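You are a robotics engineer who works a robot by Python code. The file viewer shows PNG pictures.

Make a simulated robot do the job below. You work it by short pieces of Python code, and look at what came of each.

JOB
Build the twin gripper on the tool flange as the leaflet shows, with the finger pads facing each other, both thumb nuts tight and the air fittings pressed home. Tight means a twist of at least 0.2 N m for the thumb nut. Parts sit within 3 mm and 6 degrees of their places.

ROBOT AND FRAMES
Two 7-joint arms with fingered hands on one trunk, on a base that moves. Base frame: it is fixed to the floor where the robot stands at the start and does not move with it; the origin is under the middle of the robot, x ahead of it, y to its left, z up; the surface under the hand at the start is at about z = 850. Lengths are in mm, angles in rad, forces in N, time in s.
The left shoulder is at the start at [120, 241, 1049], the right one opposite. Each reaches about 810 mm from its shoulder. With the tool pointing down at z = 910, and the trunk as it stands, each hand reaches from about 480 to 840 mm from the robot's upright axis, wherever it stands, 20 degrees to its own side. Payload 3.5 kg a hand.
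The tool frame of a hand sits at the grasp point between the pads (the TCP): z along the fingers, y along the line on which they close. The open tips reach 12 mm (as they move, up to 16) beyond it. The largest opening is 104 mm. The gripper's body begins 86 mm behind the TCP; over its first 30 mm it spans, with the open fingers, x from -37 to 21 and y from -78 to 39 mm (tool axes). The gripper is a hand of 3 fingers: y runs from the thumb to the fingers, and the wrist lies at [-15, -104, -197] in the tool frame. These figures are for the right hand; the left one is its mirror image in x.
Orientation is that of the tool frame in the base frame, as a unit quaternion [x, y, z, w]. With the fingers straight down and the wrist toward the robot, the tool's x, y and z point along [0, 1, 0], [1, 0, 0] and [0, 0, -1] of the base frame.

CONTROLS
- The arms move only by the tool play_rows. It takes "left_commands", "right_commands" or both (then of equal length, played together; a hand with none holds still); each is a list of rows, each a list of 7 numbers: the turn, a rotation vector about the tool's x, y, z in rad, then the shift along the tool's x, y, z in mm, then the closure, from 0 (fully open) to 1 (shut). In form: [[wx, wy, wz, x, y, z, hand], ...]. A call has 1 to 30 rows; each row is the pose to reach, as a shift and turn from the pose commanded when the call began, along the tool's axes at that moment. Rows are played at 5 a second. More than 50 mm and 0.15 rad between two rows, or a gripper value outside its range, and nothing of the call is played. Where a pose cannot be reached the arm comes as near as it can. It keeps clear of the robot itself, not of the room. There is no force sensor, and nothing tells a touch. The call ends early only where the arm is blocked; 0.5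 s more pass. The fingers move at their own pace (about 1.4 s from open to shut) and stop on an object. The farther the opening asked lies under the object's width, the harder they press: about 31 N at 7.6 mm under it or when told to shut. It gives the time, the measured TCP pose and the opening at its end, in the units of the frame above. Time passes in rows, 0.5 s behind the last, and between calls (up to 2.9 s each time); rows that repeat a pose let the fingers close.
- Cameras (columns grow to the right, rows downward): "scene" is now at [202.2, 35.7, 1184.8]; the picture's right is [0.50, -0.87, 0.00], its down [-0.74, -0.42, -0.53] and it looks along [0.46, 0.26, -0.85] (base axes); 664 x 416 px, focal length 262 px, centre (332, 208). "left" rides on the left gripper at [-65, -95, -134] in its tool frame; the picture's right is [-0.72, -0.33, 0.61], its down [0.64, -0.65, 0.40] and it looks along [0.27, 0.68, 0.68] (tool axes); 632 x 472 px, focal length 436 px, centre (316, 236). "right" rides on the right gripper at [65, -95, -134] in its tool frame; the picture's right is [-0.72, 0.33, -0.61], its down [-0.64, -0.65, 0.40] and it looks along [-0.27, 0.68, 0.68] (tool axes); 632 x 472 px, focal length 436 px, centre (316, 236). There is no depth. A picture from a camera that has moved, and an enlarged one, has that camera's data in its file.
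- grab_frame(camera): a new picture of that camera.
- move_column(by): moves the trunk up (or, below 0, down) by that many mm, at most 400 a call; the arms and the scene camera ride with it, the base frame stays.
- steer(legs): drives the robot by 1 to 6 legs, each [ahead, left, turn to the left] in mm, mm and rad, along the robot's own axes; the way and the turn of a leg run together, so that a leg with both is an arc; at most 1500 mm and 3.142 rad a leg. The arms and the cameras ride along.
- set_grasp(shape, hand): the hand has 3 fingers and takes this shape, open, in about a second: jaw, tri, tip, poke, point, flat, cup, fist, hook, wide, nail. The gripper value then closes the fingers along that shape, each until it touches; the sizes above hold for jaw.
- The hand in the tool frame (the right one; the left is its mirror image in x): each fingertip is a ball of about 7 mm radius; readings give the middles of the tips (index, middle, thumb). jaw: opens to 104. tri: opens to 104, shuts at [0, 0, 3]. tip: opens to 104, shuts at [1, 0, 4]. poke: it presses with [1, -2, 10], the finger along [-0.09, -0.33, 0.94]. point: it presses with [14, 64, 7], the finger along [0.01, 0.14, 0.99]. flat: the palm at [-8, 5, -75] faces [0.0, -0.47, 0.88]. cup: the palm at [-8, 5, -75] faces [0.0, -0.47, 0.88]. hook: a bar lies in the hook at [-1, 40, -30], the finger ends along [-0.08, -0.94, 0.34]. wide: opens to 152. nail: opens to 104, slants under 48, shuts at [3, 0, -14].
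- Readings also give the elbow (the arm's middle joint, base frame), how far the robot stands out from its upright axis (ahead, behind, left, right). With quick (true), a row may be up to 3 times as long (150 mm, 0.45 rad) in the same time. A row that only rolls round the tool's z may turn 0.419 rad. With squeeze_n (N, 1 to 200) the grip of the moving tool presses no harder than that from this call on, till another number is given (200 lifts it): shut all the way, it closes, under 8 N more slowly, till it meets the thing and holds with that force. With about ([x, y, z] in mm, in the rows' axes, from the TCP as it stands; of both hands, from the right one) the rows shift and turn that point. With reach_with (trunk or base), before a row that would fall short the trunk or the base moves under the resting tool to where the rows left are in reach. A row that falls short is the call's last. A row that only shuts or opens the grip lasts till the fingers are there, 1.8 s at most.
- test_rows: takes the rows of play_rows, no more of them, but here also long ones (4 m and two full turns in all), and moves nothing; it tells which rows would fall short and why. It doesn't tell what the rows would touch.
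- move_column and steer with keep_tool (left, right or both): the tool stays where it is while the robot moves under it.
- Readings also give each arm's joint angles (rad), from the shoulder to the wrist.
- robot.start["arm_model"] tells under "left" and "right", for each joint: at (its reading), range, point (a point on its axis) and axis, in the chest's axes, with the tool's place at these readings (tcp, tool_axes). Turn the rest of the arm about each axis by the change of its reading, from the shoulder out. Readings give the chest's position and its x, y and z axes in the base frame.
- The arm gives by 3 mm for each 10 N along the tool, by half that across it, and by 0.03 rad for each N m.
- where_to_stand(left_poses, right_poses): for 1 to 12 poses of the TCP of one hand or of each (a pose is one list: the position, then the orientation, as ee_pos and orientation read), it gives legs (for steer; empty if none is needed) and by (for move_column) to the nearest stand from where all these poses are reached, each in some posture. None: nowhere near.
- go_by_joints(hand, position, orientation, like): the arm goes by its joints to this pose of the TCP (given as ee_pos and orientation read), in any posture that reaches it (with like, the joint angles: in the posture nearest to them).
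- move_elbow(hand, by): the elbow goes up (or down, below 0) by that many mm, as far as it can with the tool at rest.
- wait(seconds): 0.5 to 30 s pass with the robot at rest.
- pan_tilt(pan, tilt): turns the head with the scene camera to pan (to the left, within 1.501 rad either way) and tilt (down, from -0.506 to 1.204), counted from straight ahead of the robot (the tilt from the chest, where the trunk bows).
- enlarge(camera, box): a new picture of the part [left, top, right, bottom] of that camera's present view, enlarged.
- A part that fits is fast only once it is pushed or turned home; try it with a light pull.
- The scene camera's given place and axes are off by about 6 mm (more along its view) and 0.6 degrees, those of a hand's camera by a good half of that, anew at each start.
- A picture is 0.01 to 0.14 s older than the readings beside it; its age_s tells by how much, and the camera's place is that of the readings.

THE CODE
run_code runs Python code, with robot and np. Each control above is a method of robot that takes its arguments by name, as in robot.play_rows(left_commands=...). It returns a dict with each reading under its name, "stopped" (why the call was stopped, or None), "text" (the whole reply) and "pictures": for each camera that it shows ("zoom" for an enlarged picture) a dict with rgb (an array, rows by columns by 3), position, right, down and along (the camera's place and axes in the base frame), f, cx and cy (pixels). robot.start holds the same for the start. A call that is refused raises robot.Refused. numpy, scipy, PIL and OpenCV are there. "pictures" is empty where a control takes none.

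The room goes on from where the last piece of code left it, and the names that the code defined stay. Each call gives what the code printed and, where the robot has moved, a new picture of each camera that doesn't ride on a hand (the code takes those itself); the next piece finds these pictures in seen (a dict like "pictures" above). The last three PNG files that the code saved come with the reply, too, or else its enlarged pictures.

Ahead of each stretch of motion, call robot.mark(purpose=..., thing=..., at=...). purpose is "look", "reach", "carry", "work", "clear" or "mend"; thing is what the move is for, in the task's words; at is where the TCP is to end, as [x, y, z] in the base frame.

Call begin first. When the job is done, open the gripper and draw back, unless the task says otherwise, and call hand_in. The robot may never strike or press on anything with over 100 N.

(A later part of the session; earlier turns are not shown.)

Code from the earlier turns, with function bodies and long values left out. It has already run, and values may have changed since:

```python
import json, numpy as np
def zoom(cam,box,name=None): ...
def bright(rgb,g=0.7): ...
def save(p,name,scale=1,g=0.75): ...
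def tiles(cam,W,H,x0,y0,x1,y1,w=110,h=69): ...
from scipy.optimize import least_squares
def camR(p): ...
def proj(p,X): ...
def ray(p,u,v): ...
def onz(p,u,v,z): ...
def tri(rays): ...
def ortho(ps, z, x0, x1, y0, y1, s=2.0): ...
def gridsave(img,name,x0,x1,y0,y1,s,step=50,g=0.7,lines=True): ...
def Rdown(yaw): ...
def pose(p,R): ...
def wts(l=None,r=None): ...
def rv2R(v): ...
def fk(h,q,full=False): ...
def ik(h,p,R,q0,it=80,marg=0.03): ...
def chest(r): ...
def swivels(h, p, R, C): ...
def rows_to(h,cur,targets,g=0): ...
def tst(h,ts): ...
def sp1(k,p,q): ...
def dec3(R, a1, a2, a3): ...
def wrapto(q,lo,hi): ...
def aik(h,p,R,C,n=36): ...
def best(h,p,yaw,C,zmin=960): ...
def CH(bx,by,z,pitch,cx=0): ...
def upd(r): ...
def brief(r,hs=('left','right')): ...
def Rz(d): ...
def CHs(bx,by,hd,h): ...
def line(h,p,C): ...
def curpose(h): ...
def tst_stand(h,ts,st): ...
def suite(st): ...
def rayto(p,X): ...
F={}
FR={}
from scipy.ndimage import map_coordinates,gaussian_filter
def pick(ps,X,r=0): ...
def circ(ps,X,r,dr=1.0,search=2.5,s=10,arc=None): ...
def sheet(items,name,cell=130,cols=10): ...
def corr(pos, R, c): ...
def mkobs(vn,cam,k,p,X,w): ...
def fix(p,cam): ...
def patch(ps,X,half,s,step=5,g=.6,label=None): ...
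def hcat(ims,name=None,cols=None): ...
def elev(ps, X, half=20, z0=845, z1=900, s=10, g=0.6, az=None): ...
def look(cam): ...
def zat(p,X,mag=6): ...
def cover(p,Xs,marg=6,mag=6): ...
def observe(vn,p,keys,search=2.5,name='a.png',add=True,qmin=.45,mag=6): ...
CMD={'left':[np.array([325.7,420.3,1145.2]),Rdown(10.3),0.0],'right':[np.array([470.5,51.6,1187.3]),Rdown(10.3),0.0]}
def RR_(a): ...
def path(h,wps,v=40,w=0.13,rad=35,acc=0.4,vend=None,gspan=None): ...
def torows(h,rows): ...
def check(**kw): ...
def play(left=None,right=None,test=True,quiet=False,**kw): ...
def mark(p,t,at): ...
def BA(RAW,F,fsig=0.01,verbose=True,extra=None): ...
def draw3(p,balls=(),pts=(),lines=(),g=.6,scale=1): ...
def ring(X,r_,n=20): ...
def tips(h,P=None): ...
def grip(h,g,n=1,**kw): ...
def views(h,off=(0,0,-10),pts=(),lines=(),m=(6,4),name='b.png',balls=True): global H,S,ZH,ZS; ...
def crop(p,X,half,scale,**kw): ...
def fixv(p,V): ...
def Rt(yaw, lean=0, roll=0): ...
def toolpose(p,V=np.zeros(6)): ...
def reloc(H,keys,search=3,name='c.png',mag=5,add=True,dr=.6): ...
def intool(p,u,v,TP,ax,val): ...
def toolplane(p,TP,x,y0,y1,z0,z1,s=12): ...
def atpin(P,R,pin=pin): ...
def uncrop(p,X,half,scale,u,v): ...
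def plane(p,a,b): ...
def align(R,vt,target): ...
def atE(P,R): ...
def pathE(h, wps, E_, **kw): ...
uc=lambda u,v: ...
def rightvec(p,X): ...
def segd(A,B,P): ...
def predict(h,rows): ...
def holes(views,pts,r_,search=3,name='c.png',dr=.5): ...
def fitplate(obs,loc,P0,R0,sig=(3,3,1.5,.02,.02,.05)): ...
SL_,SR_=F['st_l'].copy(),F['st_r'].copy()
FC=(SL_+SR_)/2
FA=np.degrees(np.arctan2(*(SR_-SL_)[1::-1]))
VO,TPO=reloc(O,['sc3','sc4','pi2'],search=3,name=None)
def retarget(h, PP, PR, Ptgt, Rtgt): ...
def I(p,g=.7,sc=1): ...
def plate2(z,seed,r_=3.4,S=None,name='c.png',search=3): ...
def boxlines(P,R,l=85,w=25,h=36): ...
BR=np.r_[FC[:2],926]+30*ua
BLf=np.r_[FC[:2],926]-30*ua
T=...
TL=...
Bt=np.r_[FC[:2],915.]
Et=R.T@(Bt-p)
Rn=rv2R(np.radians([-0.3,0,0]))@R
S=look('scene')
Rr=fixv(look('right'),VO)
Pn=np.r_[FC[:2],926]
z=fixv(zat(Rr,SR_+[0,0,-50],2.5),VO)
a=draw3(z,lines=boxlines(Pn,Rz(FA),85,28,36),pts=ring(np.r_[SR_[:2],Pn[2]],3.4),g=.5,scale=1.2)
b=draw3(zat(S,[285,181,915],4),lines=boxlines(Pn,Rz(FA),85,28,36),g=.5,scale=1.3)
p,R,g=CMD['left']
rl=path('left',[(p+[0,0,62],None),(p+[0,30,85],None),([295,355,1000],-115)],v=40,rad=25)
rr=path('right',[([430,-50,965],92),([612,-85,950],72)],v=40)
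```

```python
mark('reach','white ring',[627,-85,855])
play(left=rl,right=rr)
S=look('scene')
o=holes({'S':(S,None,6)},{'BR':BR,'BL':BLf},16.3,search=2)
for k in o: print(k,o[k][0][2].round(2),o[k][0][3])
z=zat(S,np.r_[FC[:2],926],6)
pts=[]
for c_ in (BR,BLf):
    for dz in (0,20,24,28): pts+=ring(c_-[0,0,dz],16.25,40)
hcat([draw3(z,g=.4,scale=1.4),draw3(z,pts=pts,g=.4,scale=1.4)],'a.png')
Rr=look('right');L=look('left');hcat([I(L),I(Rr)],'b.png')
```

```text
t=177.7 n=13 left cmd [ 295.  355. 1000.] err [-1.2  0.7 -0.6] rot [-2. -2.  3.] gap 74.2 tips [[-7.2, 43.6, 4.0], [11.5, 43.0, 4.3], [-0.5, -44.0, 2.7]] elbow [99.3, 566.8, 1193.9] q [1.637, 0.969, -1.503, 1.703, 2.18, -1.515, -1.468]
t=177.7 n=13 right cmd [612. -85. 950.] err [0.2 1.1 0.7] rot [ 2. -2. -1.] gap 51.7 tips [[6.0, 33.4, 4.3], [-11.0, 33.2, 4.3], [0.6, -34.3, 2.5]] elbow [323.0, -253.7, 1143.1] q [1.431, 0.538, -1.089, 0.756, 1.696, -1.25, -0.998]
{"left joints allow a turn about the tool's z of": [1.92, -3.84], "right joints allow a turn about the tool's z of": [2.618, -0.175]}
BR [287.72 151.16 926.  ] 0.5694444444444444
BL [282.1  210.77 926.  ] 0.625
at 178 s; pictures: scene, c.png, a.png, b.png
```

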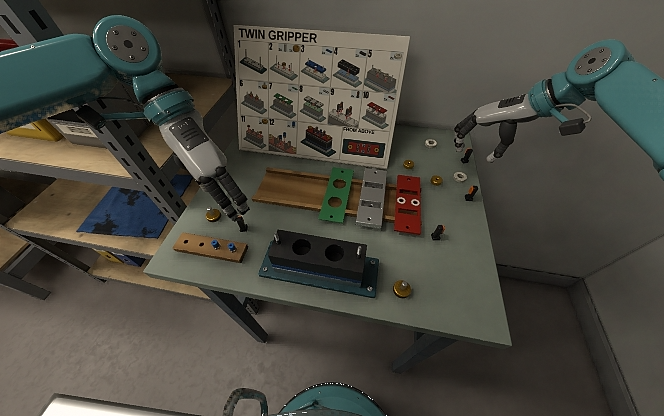

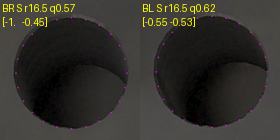

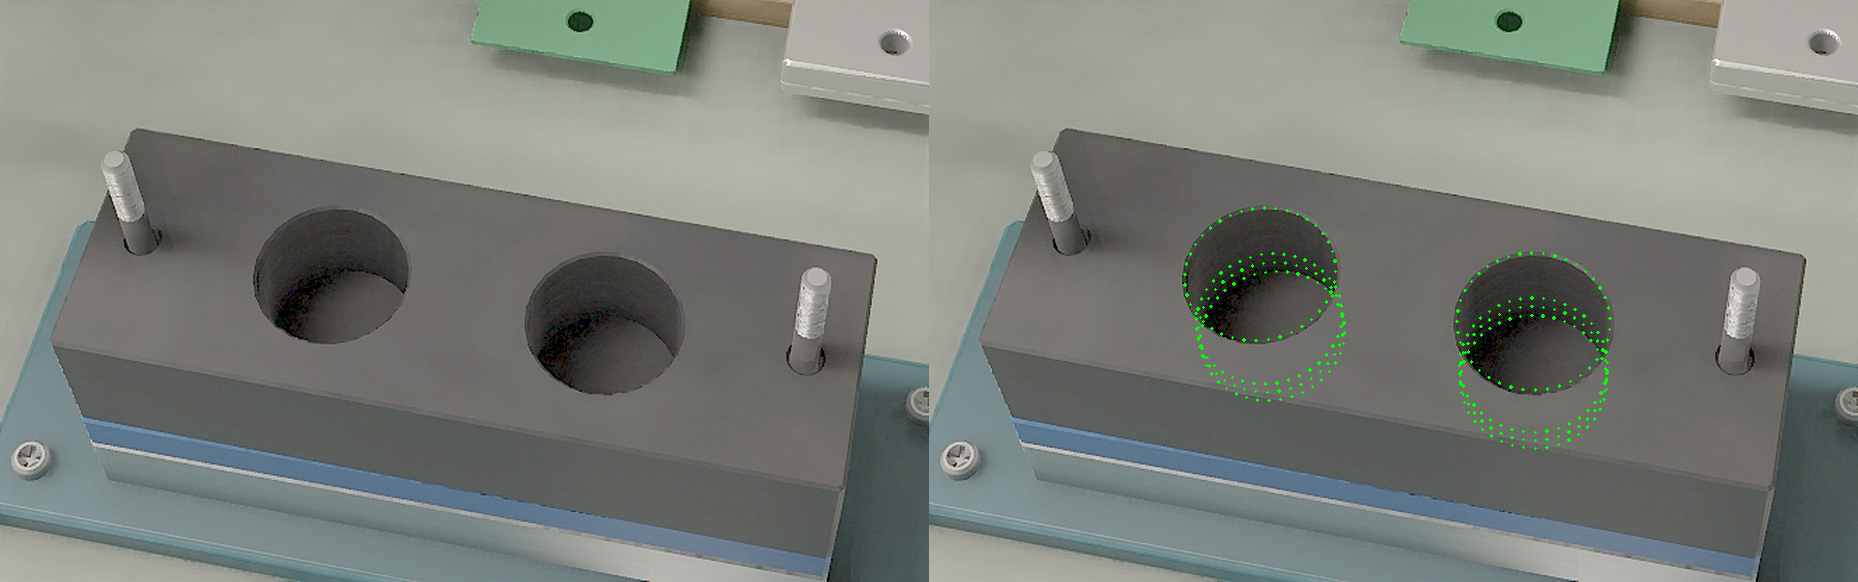

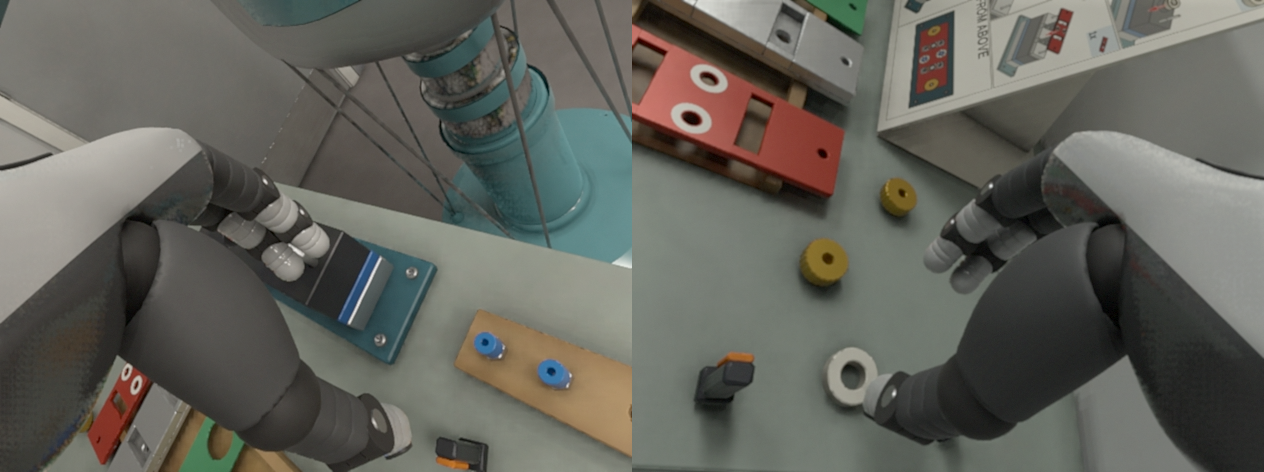

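```python
print({k:(v.round(1).tolist(),FR.get(k)) for k,v in F.items()})
FING={'A':np.array([322,372,872.]),'B':np.array([425,-38,872.]),'C':np.array([565,-110,872.]),'D':np.array([702,-100,872.])}
VF={k:[] for k in FING}
for k,X in FING.items(): VF[k].append(zat(S,X,6))
Hi={'BR':zat(S,np.r_[FC[:2],926],6),'rings':zat(S,[660,-30,856],6)}
z1=fix(zoom('scene',[236,84,321,137]),'scene');z2=fix(zoom('scene',[315,90,400,143]),'scene');z3=fix(zoom('scene',[240,115,325,168]),'scene');z4=fix(zoom('scene',[315,118,400,171]),'scene')
hcat([I(z,.8,1.4) for z in(z1,z2,z3,z4)],'a.png',cols=2)
```

```text
{'bl_sf': ([536.4, 372.2, 870.7], 3.3350883582994713), 'bl_df': ([507.5, 384.4, 871.0], 4.202339089142687), 'bl_c': ([463.4, 368.0, 870.9], 16.13467415000048), 'bl_dn': ([419.2, 351.5, 870.9], 4.220945730297736), 'bl_sn': ([390.5, 364.0, 870.9], 3.3437696711232414), 'bk_sf': ([543.9, 292.2, 894.9], 3.319957701922683), 'bk_bf': ([501.1, 287.8, 894.9], 16.145727234145774), 'bk_bn': ([441.3, 281.7, 894.8], 16.224555757655537), 'bk_sn': ([398.5, 277.3, 895.0], 3.3666333400910915), 'gr_sf': ([552.3, 208.5, 861.0], 3.3004210767700655), 'gr_bf': ([509.5, 204.2, 860.9], 16.014989736335785), 'gr_bn': ([449.9, 198.2, 860.5], 15.952664172089117), 'gr_sn': ([407.0, 193.8, 860.8], 3.3273767639160488), 'gy_sf': ([561.1, 125.1, 872.5], 3.9750942473037454), 'gy_sn': ([416.1, 110.4, 872.1], 3.8718217662796546), 'rd_sf': ([569.4, 41.4, 864.9], 3.3663130769251963), 'rd_pl': ([495.0, 49.9, 865.8], 9.387389539297107), 'rd_pr': ([498.3, 18.1, 865.8], 9.282855016432965), 'rd_sn': ([424.0, 26.7, 865.0], 3.405865318881654), 'nut1': ([631.9, 47.6, 862.3], 3.2141912202622462), 'nut2': ([592.6, -26.4, 862.2], 3.277093890222126), 'ring1': ([627.7, -84.9, 856.1], 7.795322806495221), 'bush': ([492.2, 455.1, 861.9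], 9.70746155519168), 'f_c': ([285.4, 181.2, 878.1], 16.7), 'f_dl': ([266.9, 224.4, 878.2], 4.85), 'f_dr': ([303.9, 138.0, 877.4], 4.85), 'st_l': ([278.3, 254.1, 958.9], 1.9461598096241932), 'st_r': ([293.1, 108.8, 958.8], 1.9273103774760734), 'sc1': ([302.2, 286.2, 862.0], 2.967199210288371), 'sc2': ([248.4, 281.2, 861.6], 3.6221517512896604), 'sc3': ([322.9, 81.7, 861.8], 3.6223012601129474), 'sc4': ([269.2, 76.2, 861.6], 3.656247648666783), 'pi1': ([337.0, 456.9, 881.6], 3.0907453659150432), 'pi2': ([288.2, 18.7, 880.9], 3.6234078684666455), 'dw1': ([256.0, 469.1, 873.2], 3.022177503717895), 'dw2': ([259.7, 433.1, 873.3], 2.9724229722785784), 'ft1': ([263.7, 397.4, 881.1], 1.8838776891472844), 'ft2': ([267.3, 361.5, 881.1], 1.8900431169410985), 'ring2': ([744.6, -3.6, 856.3], 7.691052515902163), 'h1': ([256.5, 469.0, 860.7], 4.6), 'h2': ([260.1, 433.1, 860.9], 4.6)}
at 178 s; pictures: a.png
```

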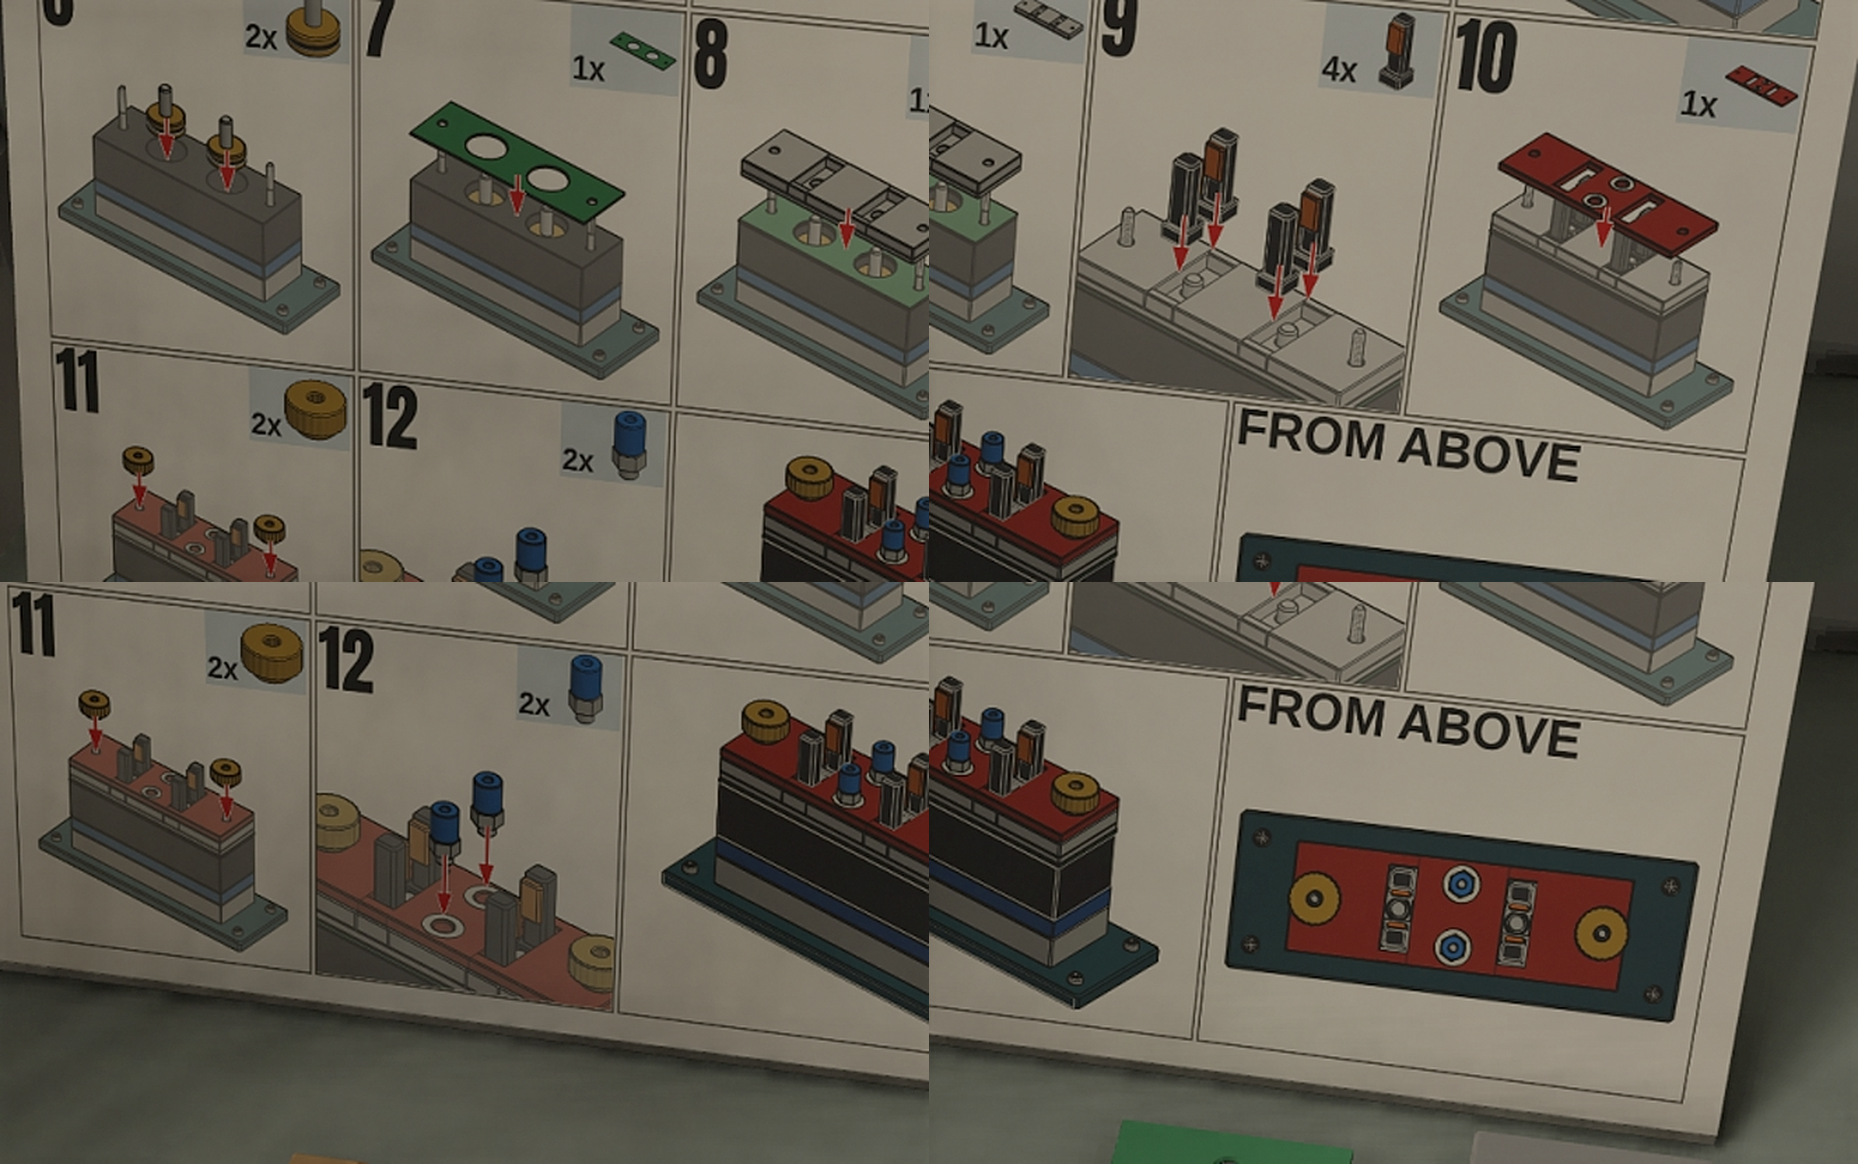

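```python
Rr=look('right')
V,TP=reloc(Rr,['nut1','nut2','ring1','rd_pl','rd_pr','rd_sf','gy_sf'],search=4)
VF['C'].append(fixv(zat(Rr,FING['C'],5),V))
print('ring in tool frame',TP[1].T@(F['ring1']-TP[0]))
mark('reach','white ring',[627,-85,855])
r=upd(robot.move_column(by=-160,keep_tool='both'));brief(r);print(r['text'][:600])
```

```text
reloc n 7 V [-1.89 -0.29  0.73 -0.42 -0.09  0.35] res [0.28 0.26 0.05 0.04 0.07 0.77 0.2 ] TCP-cmd [-0.87  1.67  0.31] rot [ 1.2 -0.7 -0.4]
ring in tool frame [-16.20527265   3.45884313  94.21135929]
t=180.8 stopped=None
 left: [294.0, 355.7, 999.8] yaw -115.0 z [ 0.002 -0.    -1.   ] gap 74.2 elbow [138.4, 584.3, 1088.3] q [2.072, 1.021, -1.312, 1.822, 2.433, -1.738, -1.148]
    tips [[-7.2, 43.6, 4.0], [11.5, 43.0, 4.3], [-0.5, -44.0, 2.7]]
 right: [612.4, -83.9, 950.7] yaw 71.9 z [ 0.002  0.002 -1.   ] gap 51.7 elbow [362.9, -300.2, 1039.6] q [1.805, 0.745, -1.054, 1.185, 1.733, -1.473, -0.63]
    tips [[6.0, 33.4, 4.3], [-11.0, 33.2, 4.3], [0.6, -34.3, 2.5]]
 chest [31.4, 73.2, 1046.7] [0.9418, 0.1716, -0.2892] base [-73.1, 54.2, 0.179] out [697.0, 240.0, 554.0, 499.0]
time: 180.8
left_ee_pos: [294.0, 355.7, 999.8]
left_orientation: [0.976, -0.216, 0.001, 0.0]
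left_finger_gap: 74.2
left_shape: jaw
left_fingertips: [[-7.2, 43.6, 4.0], [11.5, 43.0, 4.3], [-0.5, -44.0, 2.7]]
left_joint angles: [2.072, 1.021, -1.312, 1.822, 2.433, -1.738, -1.148]
left_elbow: [138.4, 584.3, 1088.3]
right_ee_pos: [612.4, -83.9, 950.7]
right_orientation: [0.157, 0.988, 0.001, 0.001]
right_finger_gap: 51.7
right_shape: jaw
right_fingertips: [[6.0, 33.4, 4.3], [-11.0, 33.2, 4.3], [0.6, -34.3, 2.5]]
right_joint angles: [1.805, 0.745, -1.054, 1.185, 1.733, -1.473, -0.63]
right_elbow: [
at 181 s; pictures: scene, c.png
```

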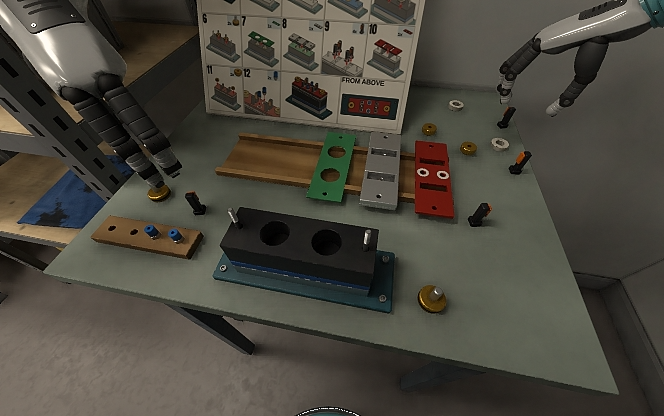

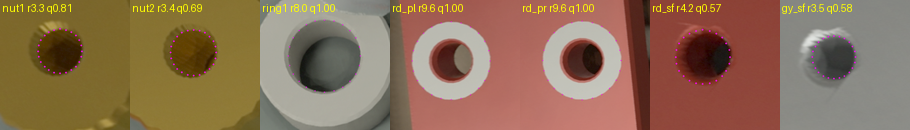

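```python
S=look('scene');print(S['position'])
ps,out=observe('S_low',S,['st_l','st_r','sc2','sc3','sc4','ft1','ft2','h1','pi2','rd_pl','rd_pr','gr_sn','gr_bn','nut1','nut2','ring1','ring2'],add=False)
o=holes({'S':(S,None,6)},{'BR':BR,'BL':BLf},16.4,search=2)
for k in o: print(k,o[k][0][2].round(2),o[k][0][3])
for k,X in FING.items(): VF[k].append(zat(S,X,6))
```

```text
[ 149.33659594  100.47492442 1176.4964912 ]
BR [287.74 151.02 926.  ] 0.6527777777777778
BL [282.17 210.52 926.  ] 0.7083333333333334
at 181 s; pictures: a.png, c.png
```

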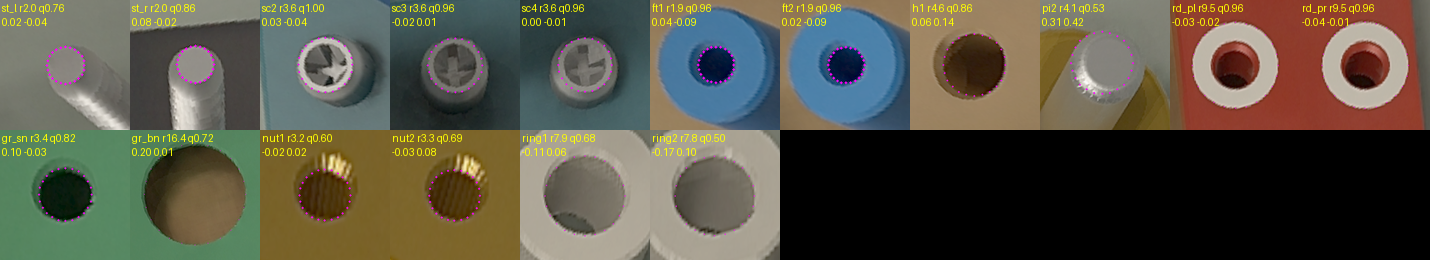

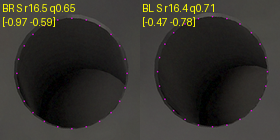

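```python
BR=np.array([288.3,151.25,926.]);BLf=np.array([282.55,210.95,926.])
R1=np.array([627.6,-84.85,856.7]);Rp=Rdown(85)
Pg=R1-Rp@np.array([-2,0,0])
rr=path('right',[(Pg+[0,0,45],Rp,.55),(Pg+[0,0,22],Rp,.55)],v=25,rad=20)
predict('right',rr)
play(right=rr)
S=look('scene');Rr=look('right')
V,TP=reloc(Rr,['nut1','nut2','ring1','rd_pl','rd_pr','rd_sf'],search=4)
print('ring in tool frame',TP[1].T@(R1-TP[0]))
bl=[(t,7) for t in tips('right',TP)]
a=draw3(zat(S,R1+[0,0,15],6),balls=bl,pts=ring(R1,15.5),scale=1.3)
b=draw3(fixv(zat(Rr,R1+[0,0,15],2.5),V),balls=bl,pts=ring(R1,15.5),scale=1.3)
hcat([a,b],'a.png')
```

```text
min clear post/leaflet/stud, elbow z [ 664.  169.  268. 1014.] end q [ 1.71  0.65 -1.06  0.97  1.78 -1.49 -1.01] elbow [ 372. -276. 1014.]
t=182.2 n=5 right cmd [625.6 -84.7 878.7] err [1.5 0.8 1.5] rot [ 4. -2. -3.] gap 46.9 tips [[5.9, 31.2, 3.7], [-11.6, 31.1, 3.2], [-0.4, -30.7, 2.6]] elbow [373.9, -272.6, 1013.3] q [1.698, 0.646, -1.04, 0.962, 1.765, -1.499, -1.012]
{"right joints allow a turn about the tool's z of": [3.316, -0.349]}
reloc n 5 V [-2.24 -1.55 -0.69  0.3  -0.33 -0.16] res [0.19 0.21 0.13 0.03 0.28] TCP-cmd [-0.66  1.47  0.44] rot [ 4.3 -1.9 -3. ]
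ring in tool frame [-2.75349728 -1.49988249 22.43652521]
at 182 s; pictures: scene, c.png, a.png
```

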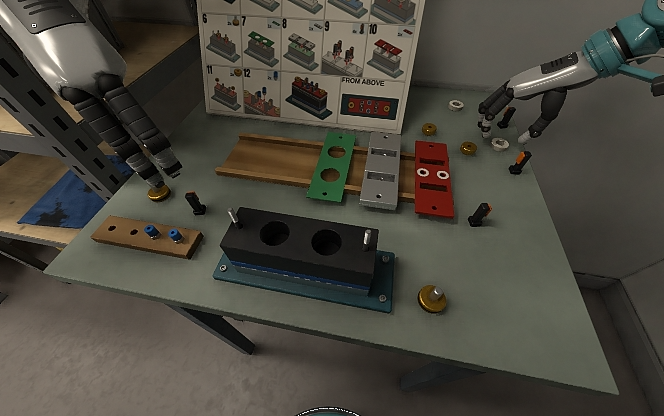

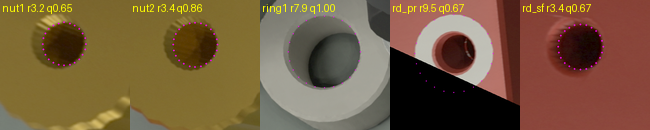

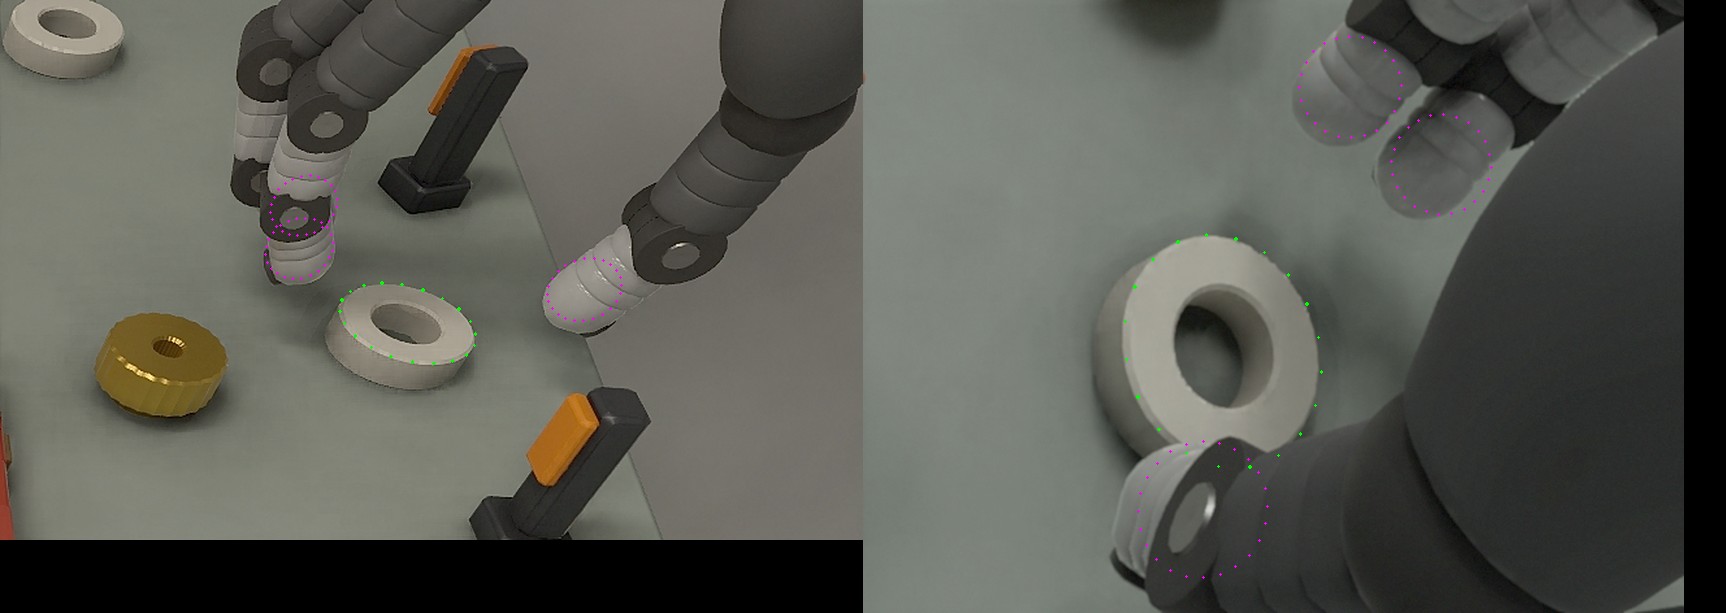

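```python
p,R,g=CMD['right']
d=R@np.array([-0.3,-2.2,0])+[0,0,-16.0]
play(right=path('right',[(p+d,None,.6)],v=8,vend=1.5))
S=look('scene');Rr=look('right')
V,TP=reloc(Rr,['nut1','nut2','ring1','rd_sf'],search=4)
print('ring in tool frame',TP[1].T@(R1-TP[0]),TP[0])
bl=[(t,7) for t in tips('right',TP)]
a=draw3(zat(S,R1+[0,0,5],6),pts=ring(R1,15.5),scale=1.3)
b=draw3(fixv(zat(Rr,R1+[0,0,5],2.5),V),pts=ring(R1,15.5),scale=1.3)
hcat([a,b],'a.png')
```

```text
t=183.6 n=5 right cmd [625.7 -86.9 862.7] err [1.4 0.2 0.2] rot [ 4. -2. -3.] gap 42.0 tips [[5.6, 27.6, 3.9], [-10.6, 27.7, 3.8], [0.6, -28.7, 3.1]] elbow [372.7, -276.0, 1003.0] q [1.663, 0.653, -1.037, 0.972, 1.759, -1.477, -1.026]
{"right joints allow a turn about the tool's z of": [3.316, -0.349]}
reloc n 4 V [-0.59 -2.34 -0.4   0.34  0.03 -0.05] res [0.23 0.19 0.11 0.25] TCP-cmd [-1.29  1.95  0.33] rot [ 3.  -0.  -3.5]
ring in tool frame [-3.15725415  0.3615039   6.33101826] [624.4226297  -84.94298767 863.03059257]
at 184 s; pictures: scene, c.png, a.png
```

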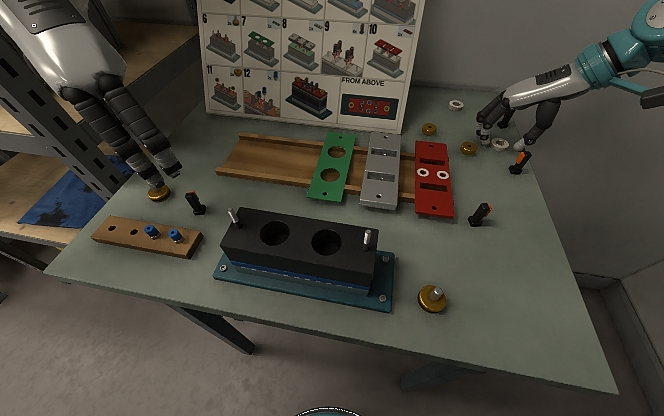

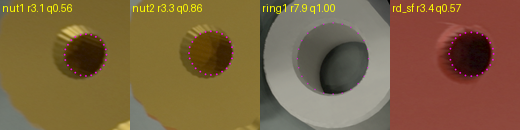

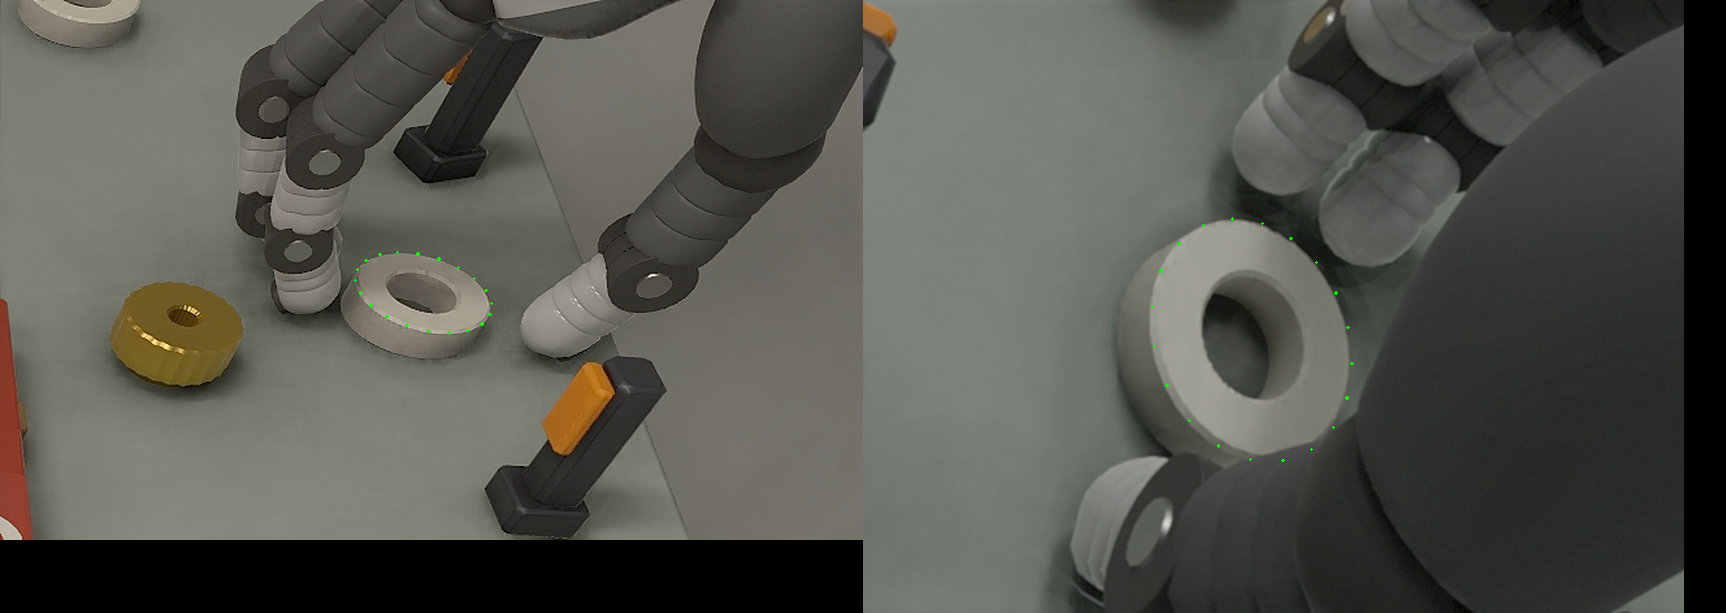

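```python
grip('right',1.0,3,squeeze_n=5)
S=look('scene');Rr=look('right')
a=draw3(zat(S,R1+[0,0,5],6),pts=ring(R1,15.5),scale=1.3)
b=draw3(fixv(zat(Rr,R1+[0,0,5],2.5),V),pts=ring(R1,15.5),scale=1.3)
hcat([a,b],'a.png')
```

```text
t=185.2 n=3 right cmd [625.7 -86.9 862.7] err [1.4 0.1 0.7] rot [ 4. -2. -3.] gap 23.5 tips [[5.2, 18.1, 4.6], [-11.0, 17.5, 3.9], [0.5, -20.4, 2.5]] elbow [370.1, -277.8, 1006.0] q [1.663, 0.653, -1.037, 0.972, 1.759, -1.477, -1.026]
{"right joints allow a turn about the tool's z of": [3.316, -0.349]}
at 185 s; pictures: scene, a.png
```

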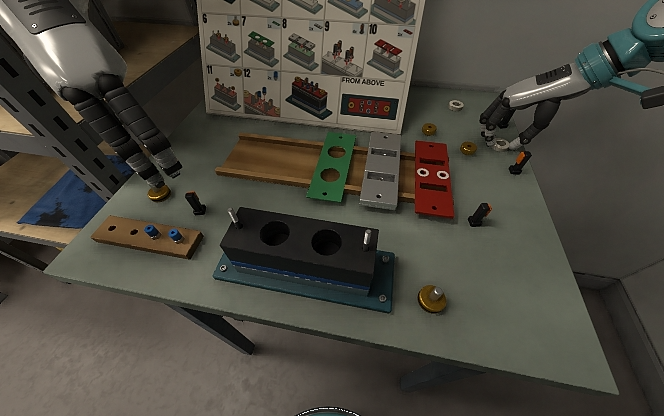

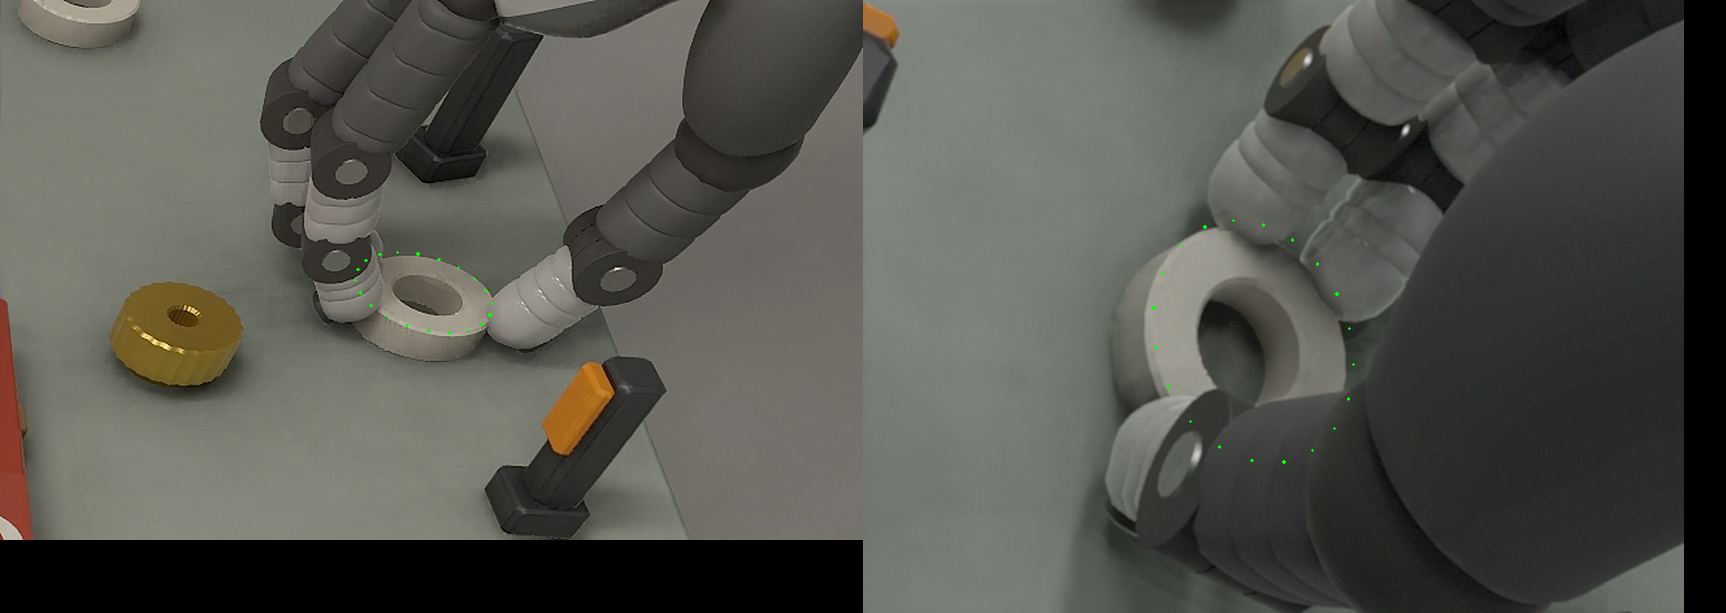

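```python
Rr0=Rr
mark('carry','white ring',BLf+[0,0,14])
p,R,g=CMD['right']
play(right=path('right',[(p+[0,0,14],None)],v=7))
S=look('scene');Rr=look('right')
a=draw3(zat(S,R1+[0,0,15],6),pts=ring(R1+[0,0,14],15.5),scale=1.3)
b=draw3(fixv(zat(Rr,R1+[0,0,19],2.5),V),pts=ring(R1+[0,0,14],15.5),scale=1.3)
hcat([a,b],'a.png')
```

```text
t=186.3 n=4 right cmd [625.7 -86.9 876.7] err [ 1.   1.7 -0.4] rot [ 4. -2. -3.] gap 23.1 tips [[5.1, 18.2, 2.6], [-11.0, 17.5, 3.9], [0.8, -19.7, 2.0]] elbow [372.2, -275.2, 1010.2] q [1.688, 0.649, -1.03, 0.967, 1.759, -1.501, -1.014]
{"right joints allow a turn about the tool's z of": [3.316, -0.349]}
at 186 s; pictures: scene, a.png
```

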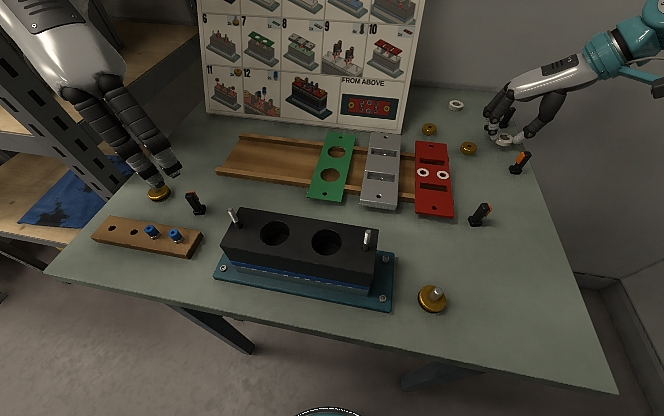

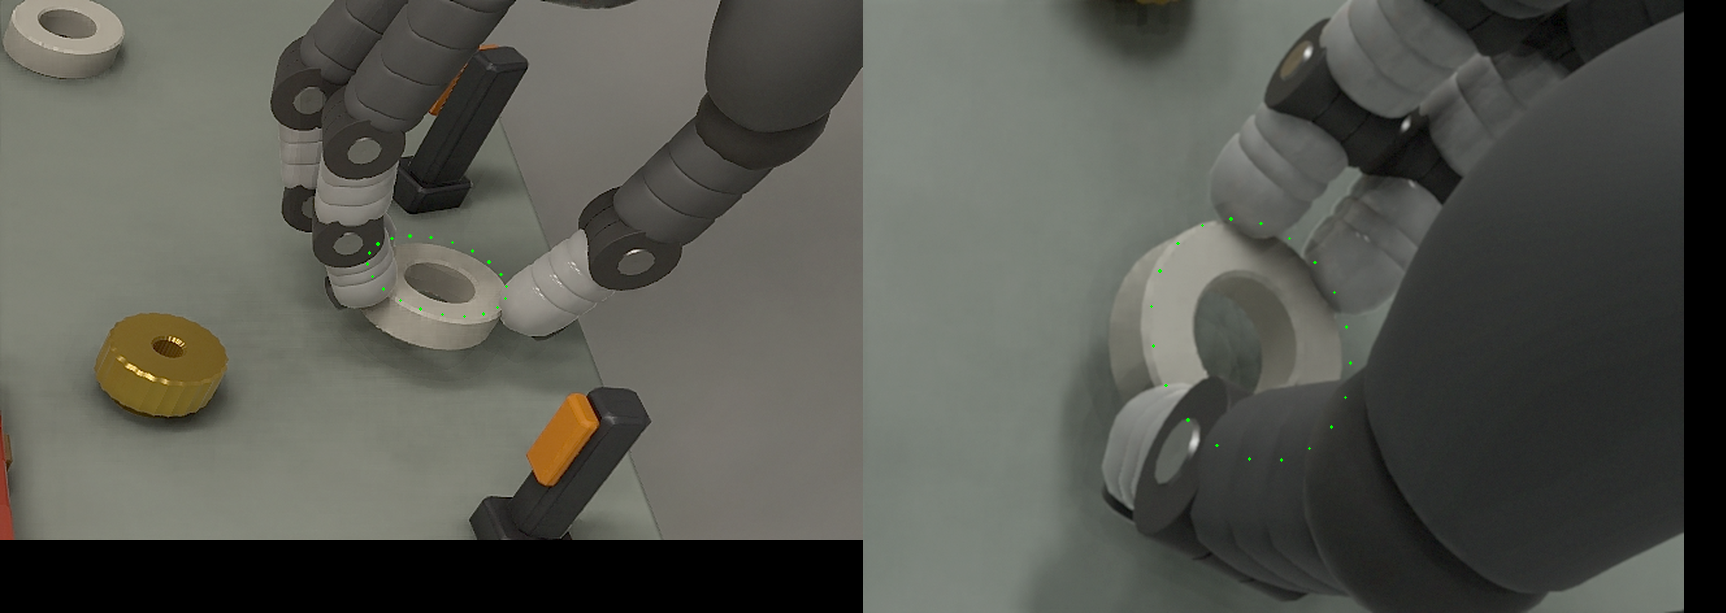

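```python
def fitmodel(views,model,P0,R0,rng=(8,4,2.5),free=(0,1,2,3,4,5),sig=(3,3,3,.15,.15,.15),thr=.12,vis=None,scale=1.3,quiet=False,g=.6):
    """views: list of pics; model(P,R,campos,i)-> (pts Nx3, tangents Nx3) in part frame (visible edges)"""
    G=[]
    for p in views:
        im=gaussian_filter(np.sqrt(p['rgb'].astype(np.float32)+4),(1,1,0));gy,gx=np.gradient(im,axis=(0,1));G.append((gx,gy))
    x=np.zeros(6);free=list(free);sig=np.array(sig,float)
    pose_=lambda x:(P0+x[:3],rv2R(x[3:])@R0)
    for rg in rng:
        P,R=pose_(x);M=[]
        for i,(p,(gx,gy)) in enumerate(zip(views,G)):
            X,T=model(P,R,p['position'],i);W=P+X@R.T;uv=proj(p,W);t=proj(p,W+.1*T@R.T)-uv;t/=np.linalg.norm(t,axis=1)[:,None]+1e-12;n=np.stack([-t[:,1],t[:,0]],1)
            s=np.arange(-rg,rg+.01,.25);xs=uv[:,0,None]-.5+n[:,0,None]*s;ys=uv[:,1,None]-.5+n[:,1,None]*s
            v=np.sqrt(sum((map_coordinates(gx[...,k],[ys,xs],order=1)*n[:,0,None]+map_coordinates(gy[...,k],[ys,xs],order=1)*n[:,1,None])**2 for k in range(3)))
            j=(v*(1-.3*(s/rg)**2)).argmax(1);ok=(j>0)&(j<len(s)-1)&(v[np.arange(len(j)),j]>thr)
            mmpx=np.linalg.norm(W.mean(0)-p['position'])/p['f']
            M.append((p,X[ok],(uv+n*s[j][:,None])[ok],n[ok],mmpx,len(X)))
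        def res(y):
            z=x.copy();z[free]=y;P,R=pose_(z)
            return np.r_[np.concatenate([((proj(p,P+X@R.T)-e)*n).sum(1)*m/.15 for p,X,e,n,m,_ in M]),z[free]/sig[free]]
        o=least_squares(res,x[free],loss='cauchy',f_scale=1+rg/4);x[free]=o.x
    P,R=pose_(x);inl=[];k=0
    for p,X,e,n,m,N in M: inl.append(round(float((np.abs(o.fun[k:k+len(X)])<2).sum()/max(N,1)),2));k+=len(X)
    if not quiet: print('fit P',P.round(2),'d',x[:3].round(2),'rot deg',np.degrees(x[3:]).round(2),'inl',inl)
    if vis: hcat([draw3(p,pts=list(P+model(P,R,p['position'],i)[0]@R.T),scale=scale,g=g) for i,p in enumerate(views)],vis)
    return P,R
def circ3(r_,z,a0=0,a1=360,n=48):
    t=np.radians(np.linspace(a0,a1,n,endpoint=False));return np.stack([r_*np.cos(t),r_*np.sin(t),np.full(n,float(z))],1),np.stack([-np.sin(t),np.cos(t),0*t],1)
def cat(ls): return np.concatenate([a for a,b in ls]),np.concatenate([b for a,b in ls])
def camaz(P,R,c): d=R.T@(c-P);return np.degrees(np.arctan2(d[1],d[0]))
def ringmodel(P,R,c,i):
    a=camaz(P,R,c)
    return cat([circ3(8.3,0,a-75,a+75,20),circ3(7.7,-.6,a+100,a+260,20),circ3(15.3,-.3,a+100,a+260,24),circ3(15.3,-7.7,a-75,a+75,24)])
z0=zat(S,F['ring2'],6)
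fitmodel([z0],ringmodel,np.array([744.6,-3.6,856.7]),np.eye(3),free=(0,1),vis='b.png')
V,TP=reloc(Rr,['nut1','nut2','rd_sf'],search=4)
vs=[zat(S,R1+[0,0,15],6),fixv(zat(Rr,R1+[0,0,17],3),V)]
Pr,Rg=fitmodel(vs,ringmodel,R1+[-1,0,12],np.eye(3),free=(0,1,2,3,4),rng=(12,8,4,2.5),vis='a.png')
print('in tool',TP[1].T@(Pr-TP[0]),TP[1].T@Rg[:,2])
```

```text
fit P [744.53  -3.48 856.7 ] d [-0.07  0.12  0.  ] rot deg [0. 0. 0.] inl [0.75]
reloc n 3 V [-1.4  -1.47  0.9   0.09 -0.15 -0.1 ] res [0.11 0.15 0.26] TCP-cmd [-1.34  2.22 -0.11] rot [ 5.3 -1.3 -3. ]
fit P [626.44 -86.09 869.93] d [-0.16 -1.24  1.23] rot deg [ 0.91 -0.42  0.  ] inl [0.69, 0.81]
in tool [-2.18271292 -1.26871296  6.65583855] [ 0.00502849 -0.01107992 -0.99992597]
at 186 s; pictures: b.png, c.png, a.png
```

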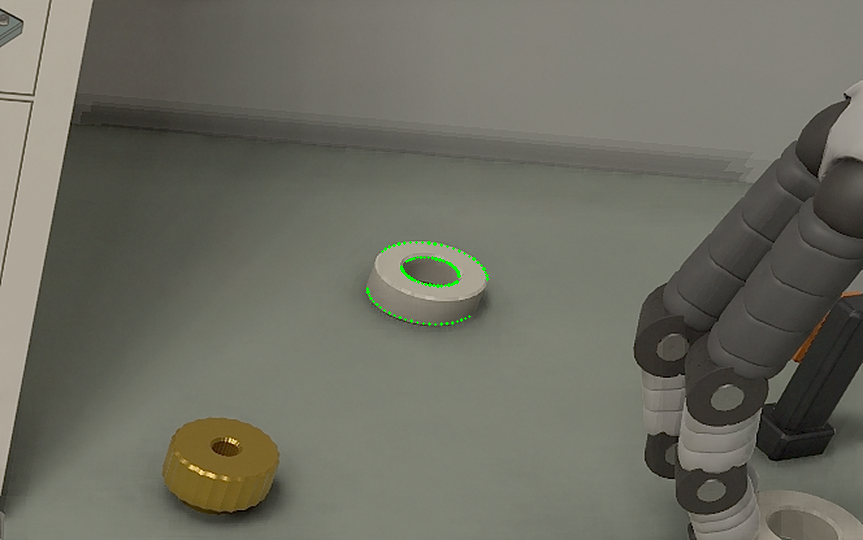

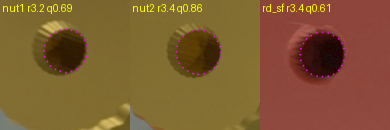

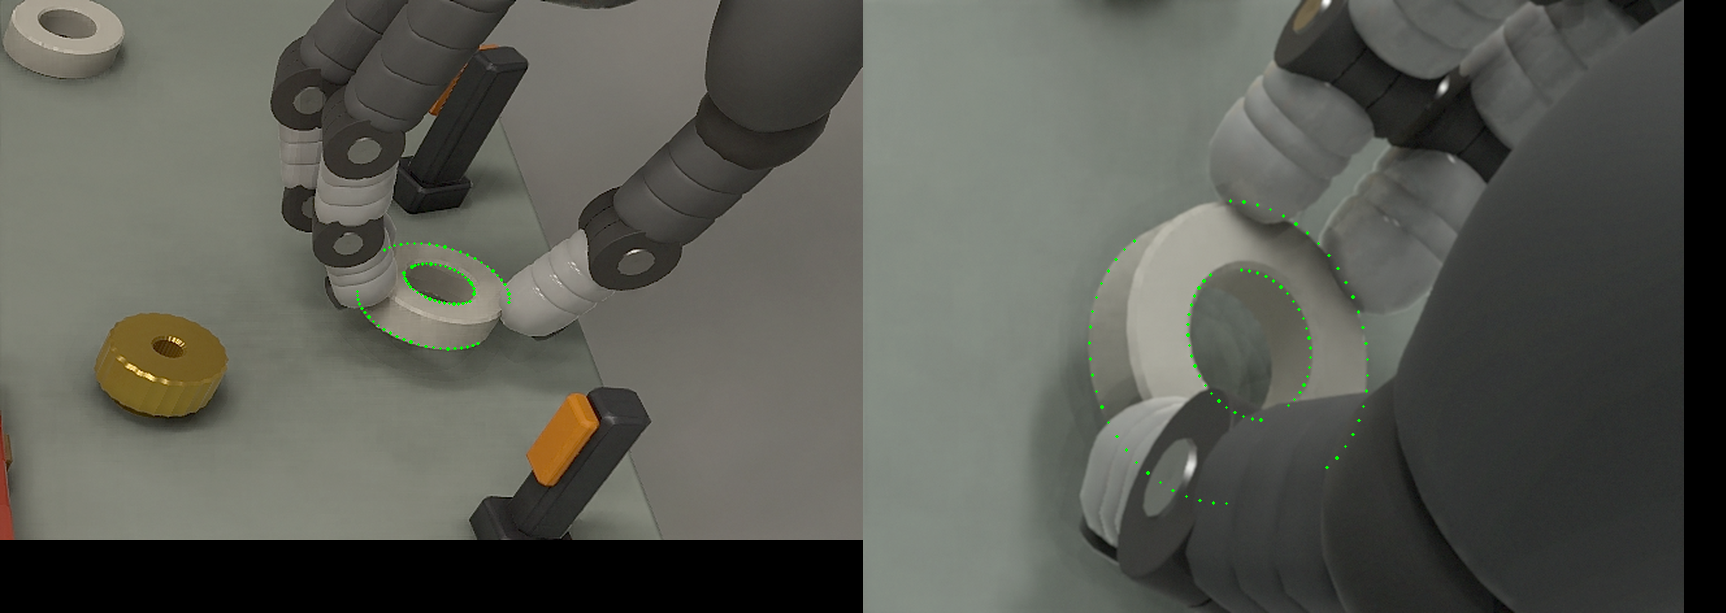

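```python
Er=np.array([-2.2,-1.3,6.7])   # ring top centre in the tool frame
p,R,g=CMD['right'];E0=p+R@Er
rr=pathE('right',[(E0+[0,0,62],None),([380,130,990],128),(BLf+[0,0,62],145),(BLf+[0,0,15],145)],Er,v=35,rad=35,vend=5)
predict('right',rr);print(np.array([r[0] for r in rr]).round(0)[-10:])
play(right=rr)
S=look('scene');Rr=look('right')
hcat([I(zat(S,BLf+[0,0,10],4),.5),I(Rr,.5)],'a.png')
```

```text
min clear post/leaflet/stud, elbow z [ 326.  133.   68. 1017.] end q [ 1.78  0.04 -1.13  1.63  1.95 -1.53 -0.7 ] elbow [ 388.  -91. 1027.]
[[396. 113. 992.]
 [371. 134. 996.]
 [346. 156. 996.]
 [321. 177. 996.]
 [298. 195. 994.]
 [285. 206. 987.]
 [280. 210. 975.]
 [280. 210. 962.]
 [280. 210. 952.]
 [280. 210. 948.]]
t=190.9 n=21 right cmd [280.2 209.9 947.7] err [-0.3 -0.9  1. ] rot [-1. -3.  2.] gap 0.0 tips [[7.4, 3.9, 4.0], [-10.8, 2.0, 2.8], [-0.5, -6.5, 1.9]] elbow [389.6, -90.5, 1028.7] q [1.813, 0.042, -1.148, 1.625, 1.976, -1.511, -0.703]
{"right joints allow a turn about the tool's z of": [3.491, -1.571]}
at 191 s; pictures: scene, a.png
```

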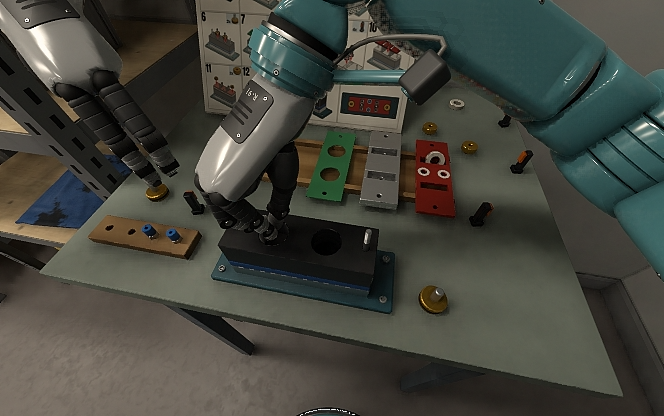

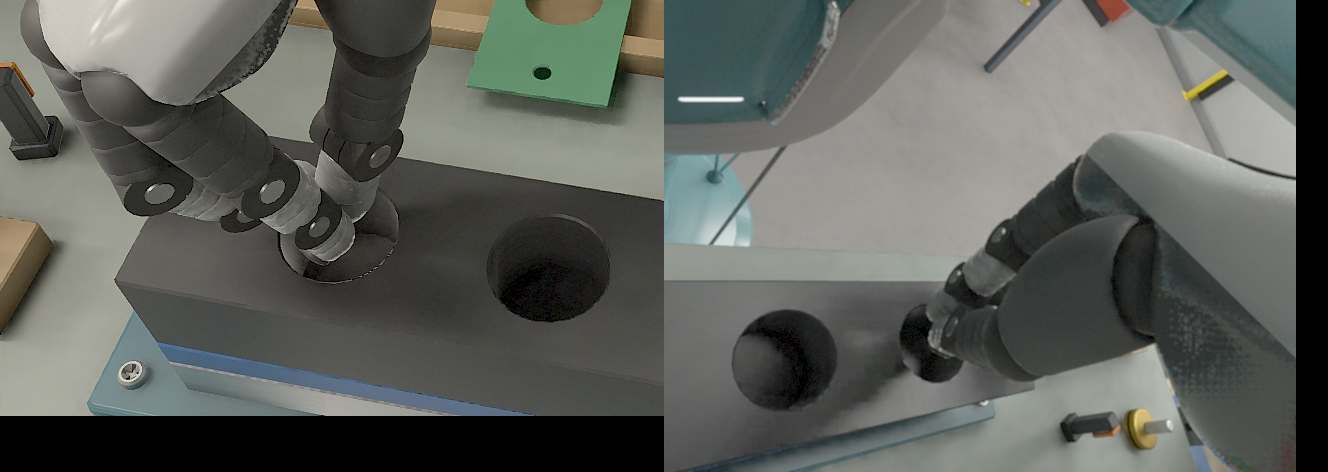

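```python
z=zat(S,[525,35,870],6);save(z,'b.png',2,.7)
ps,out=observe('S_low',S,['sc2','sc3','sc4','rd_pl','rd_pr','rd_sn','rd_sf','gy_sn','gy_sf','gr_sn','nut1','nut2','ring2'],add=False)
print(S['position'])
```

```text
[ 151.23740522  100.77529299 1172.79691554]
at 194 s; pictures: b.png, a.png
```

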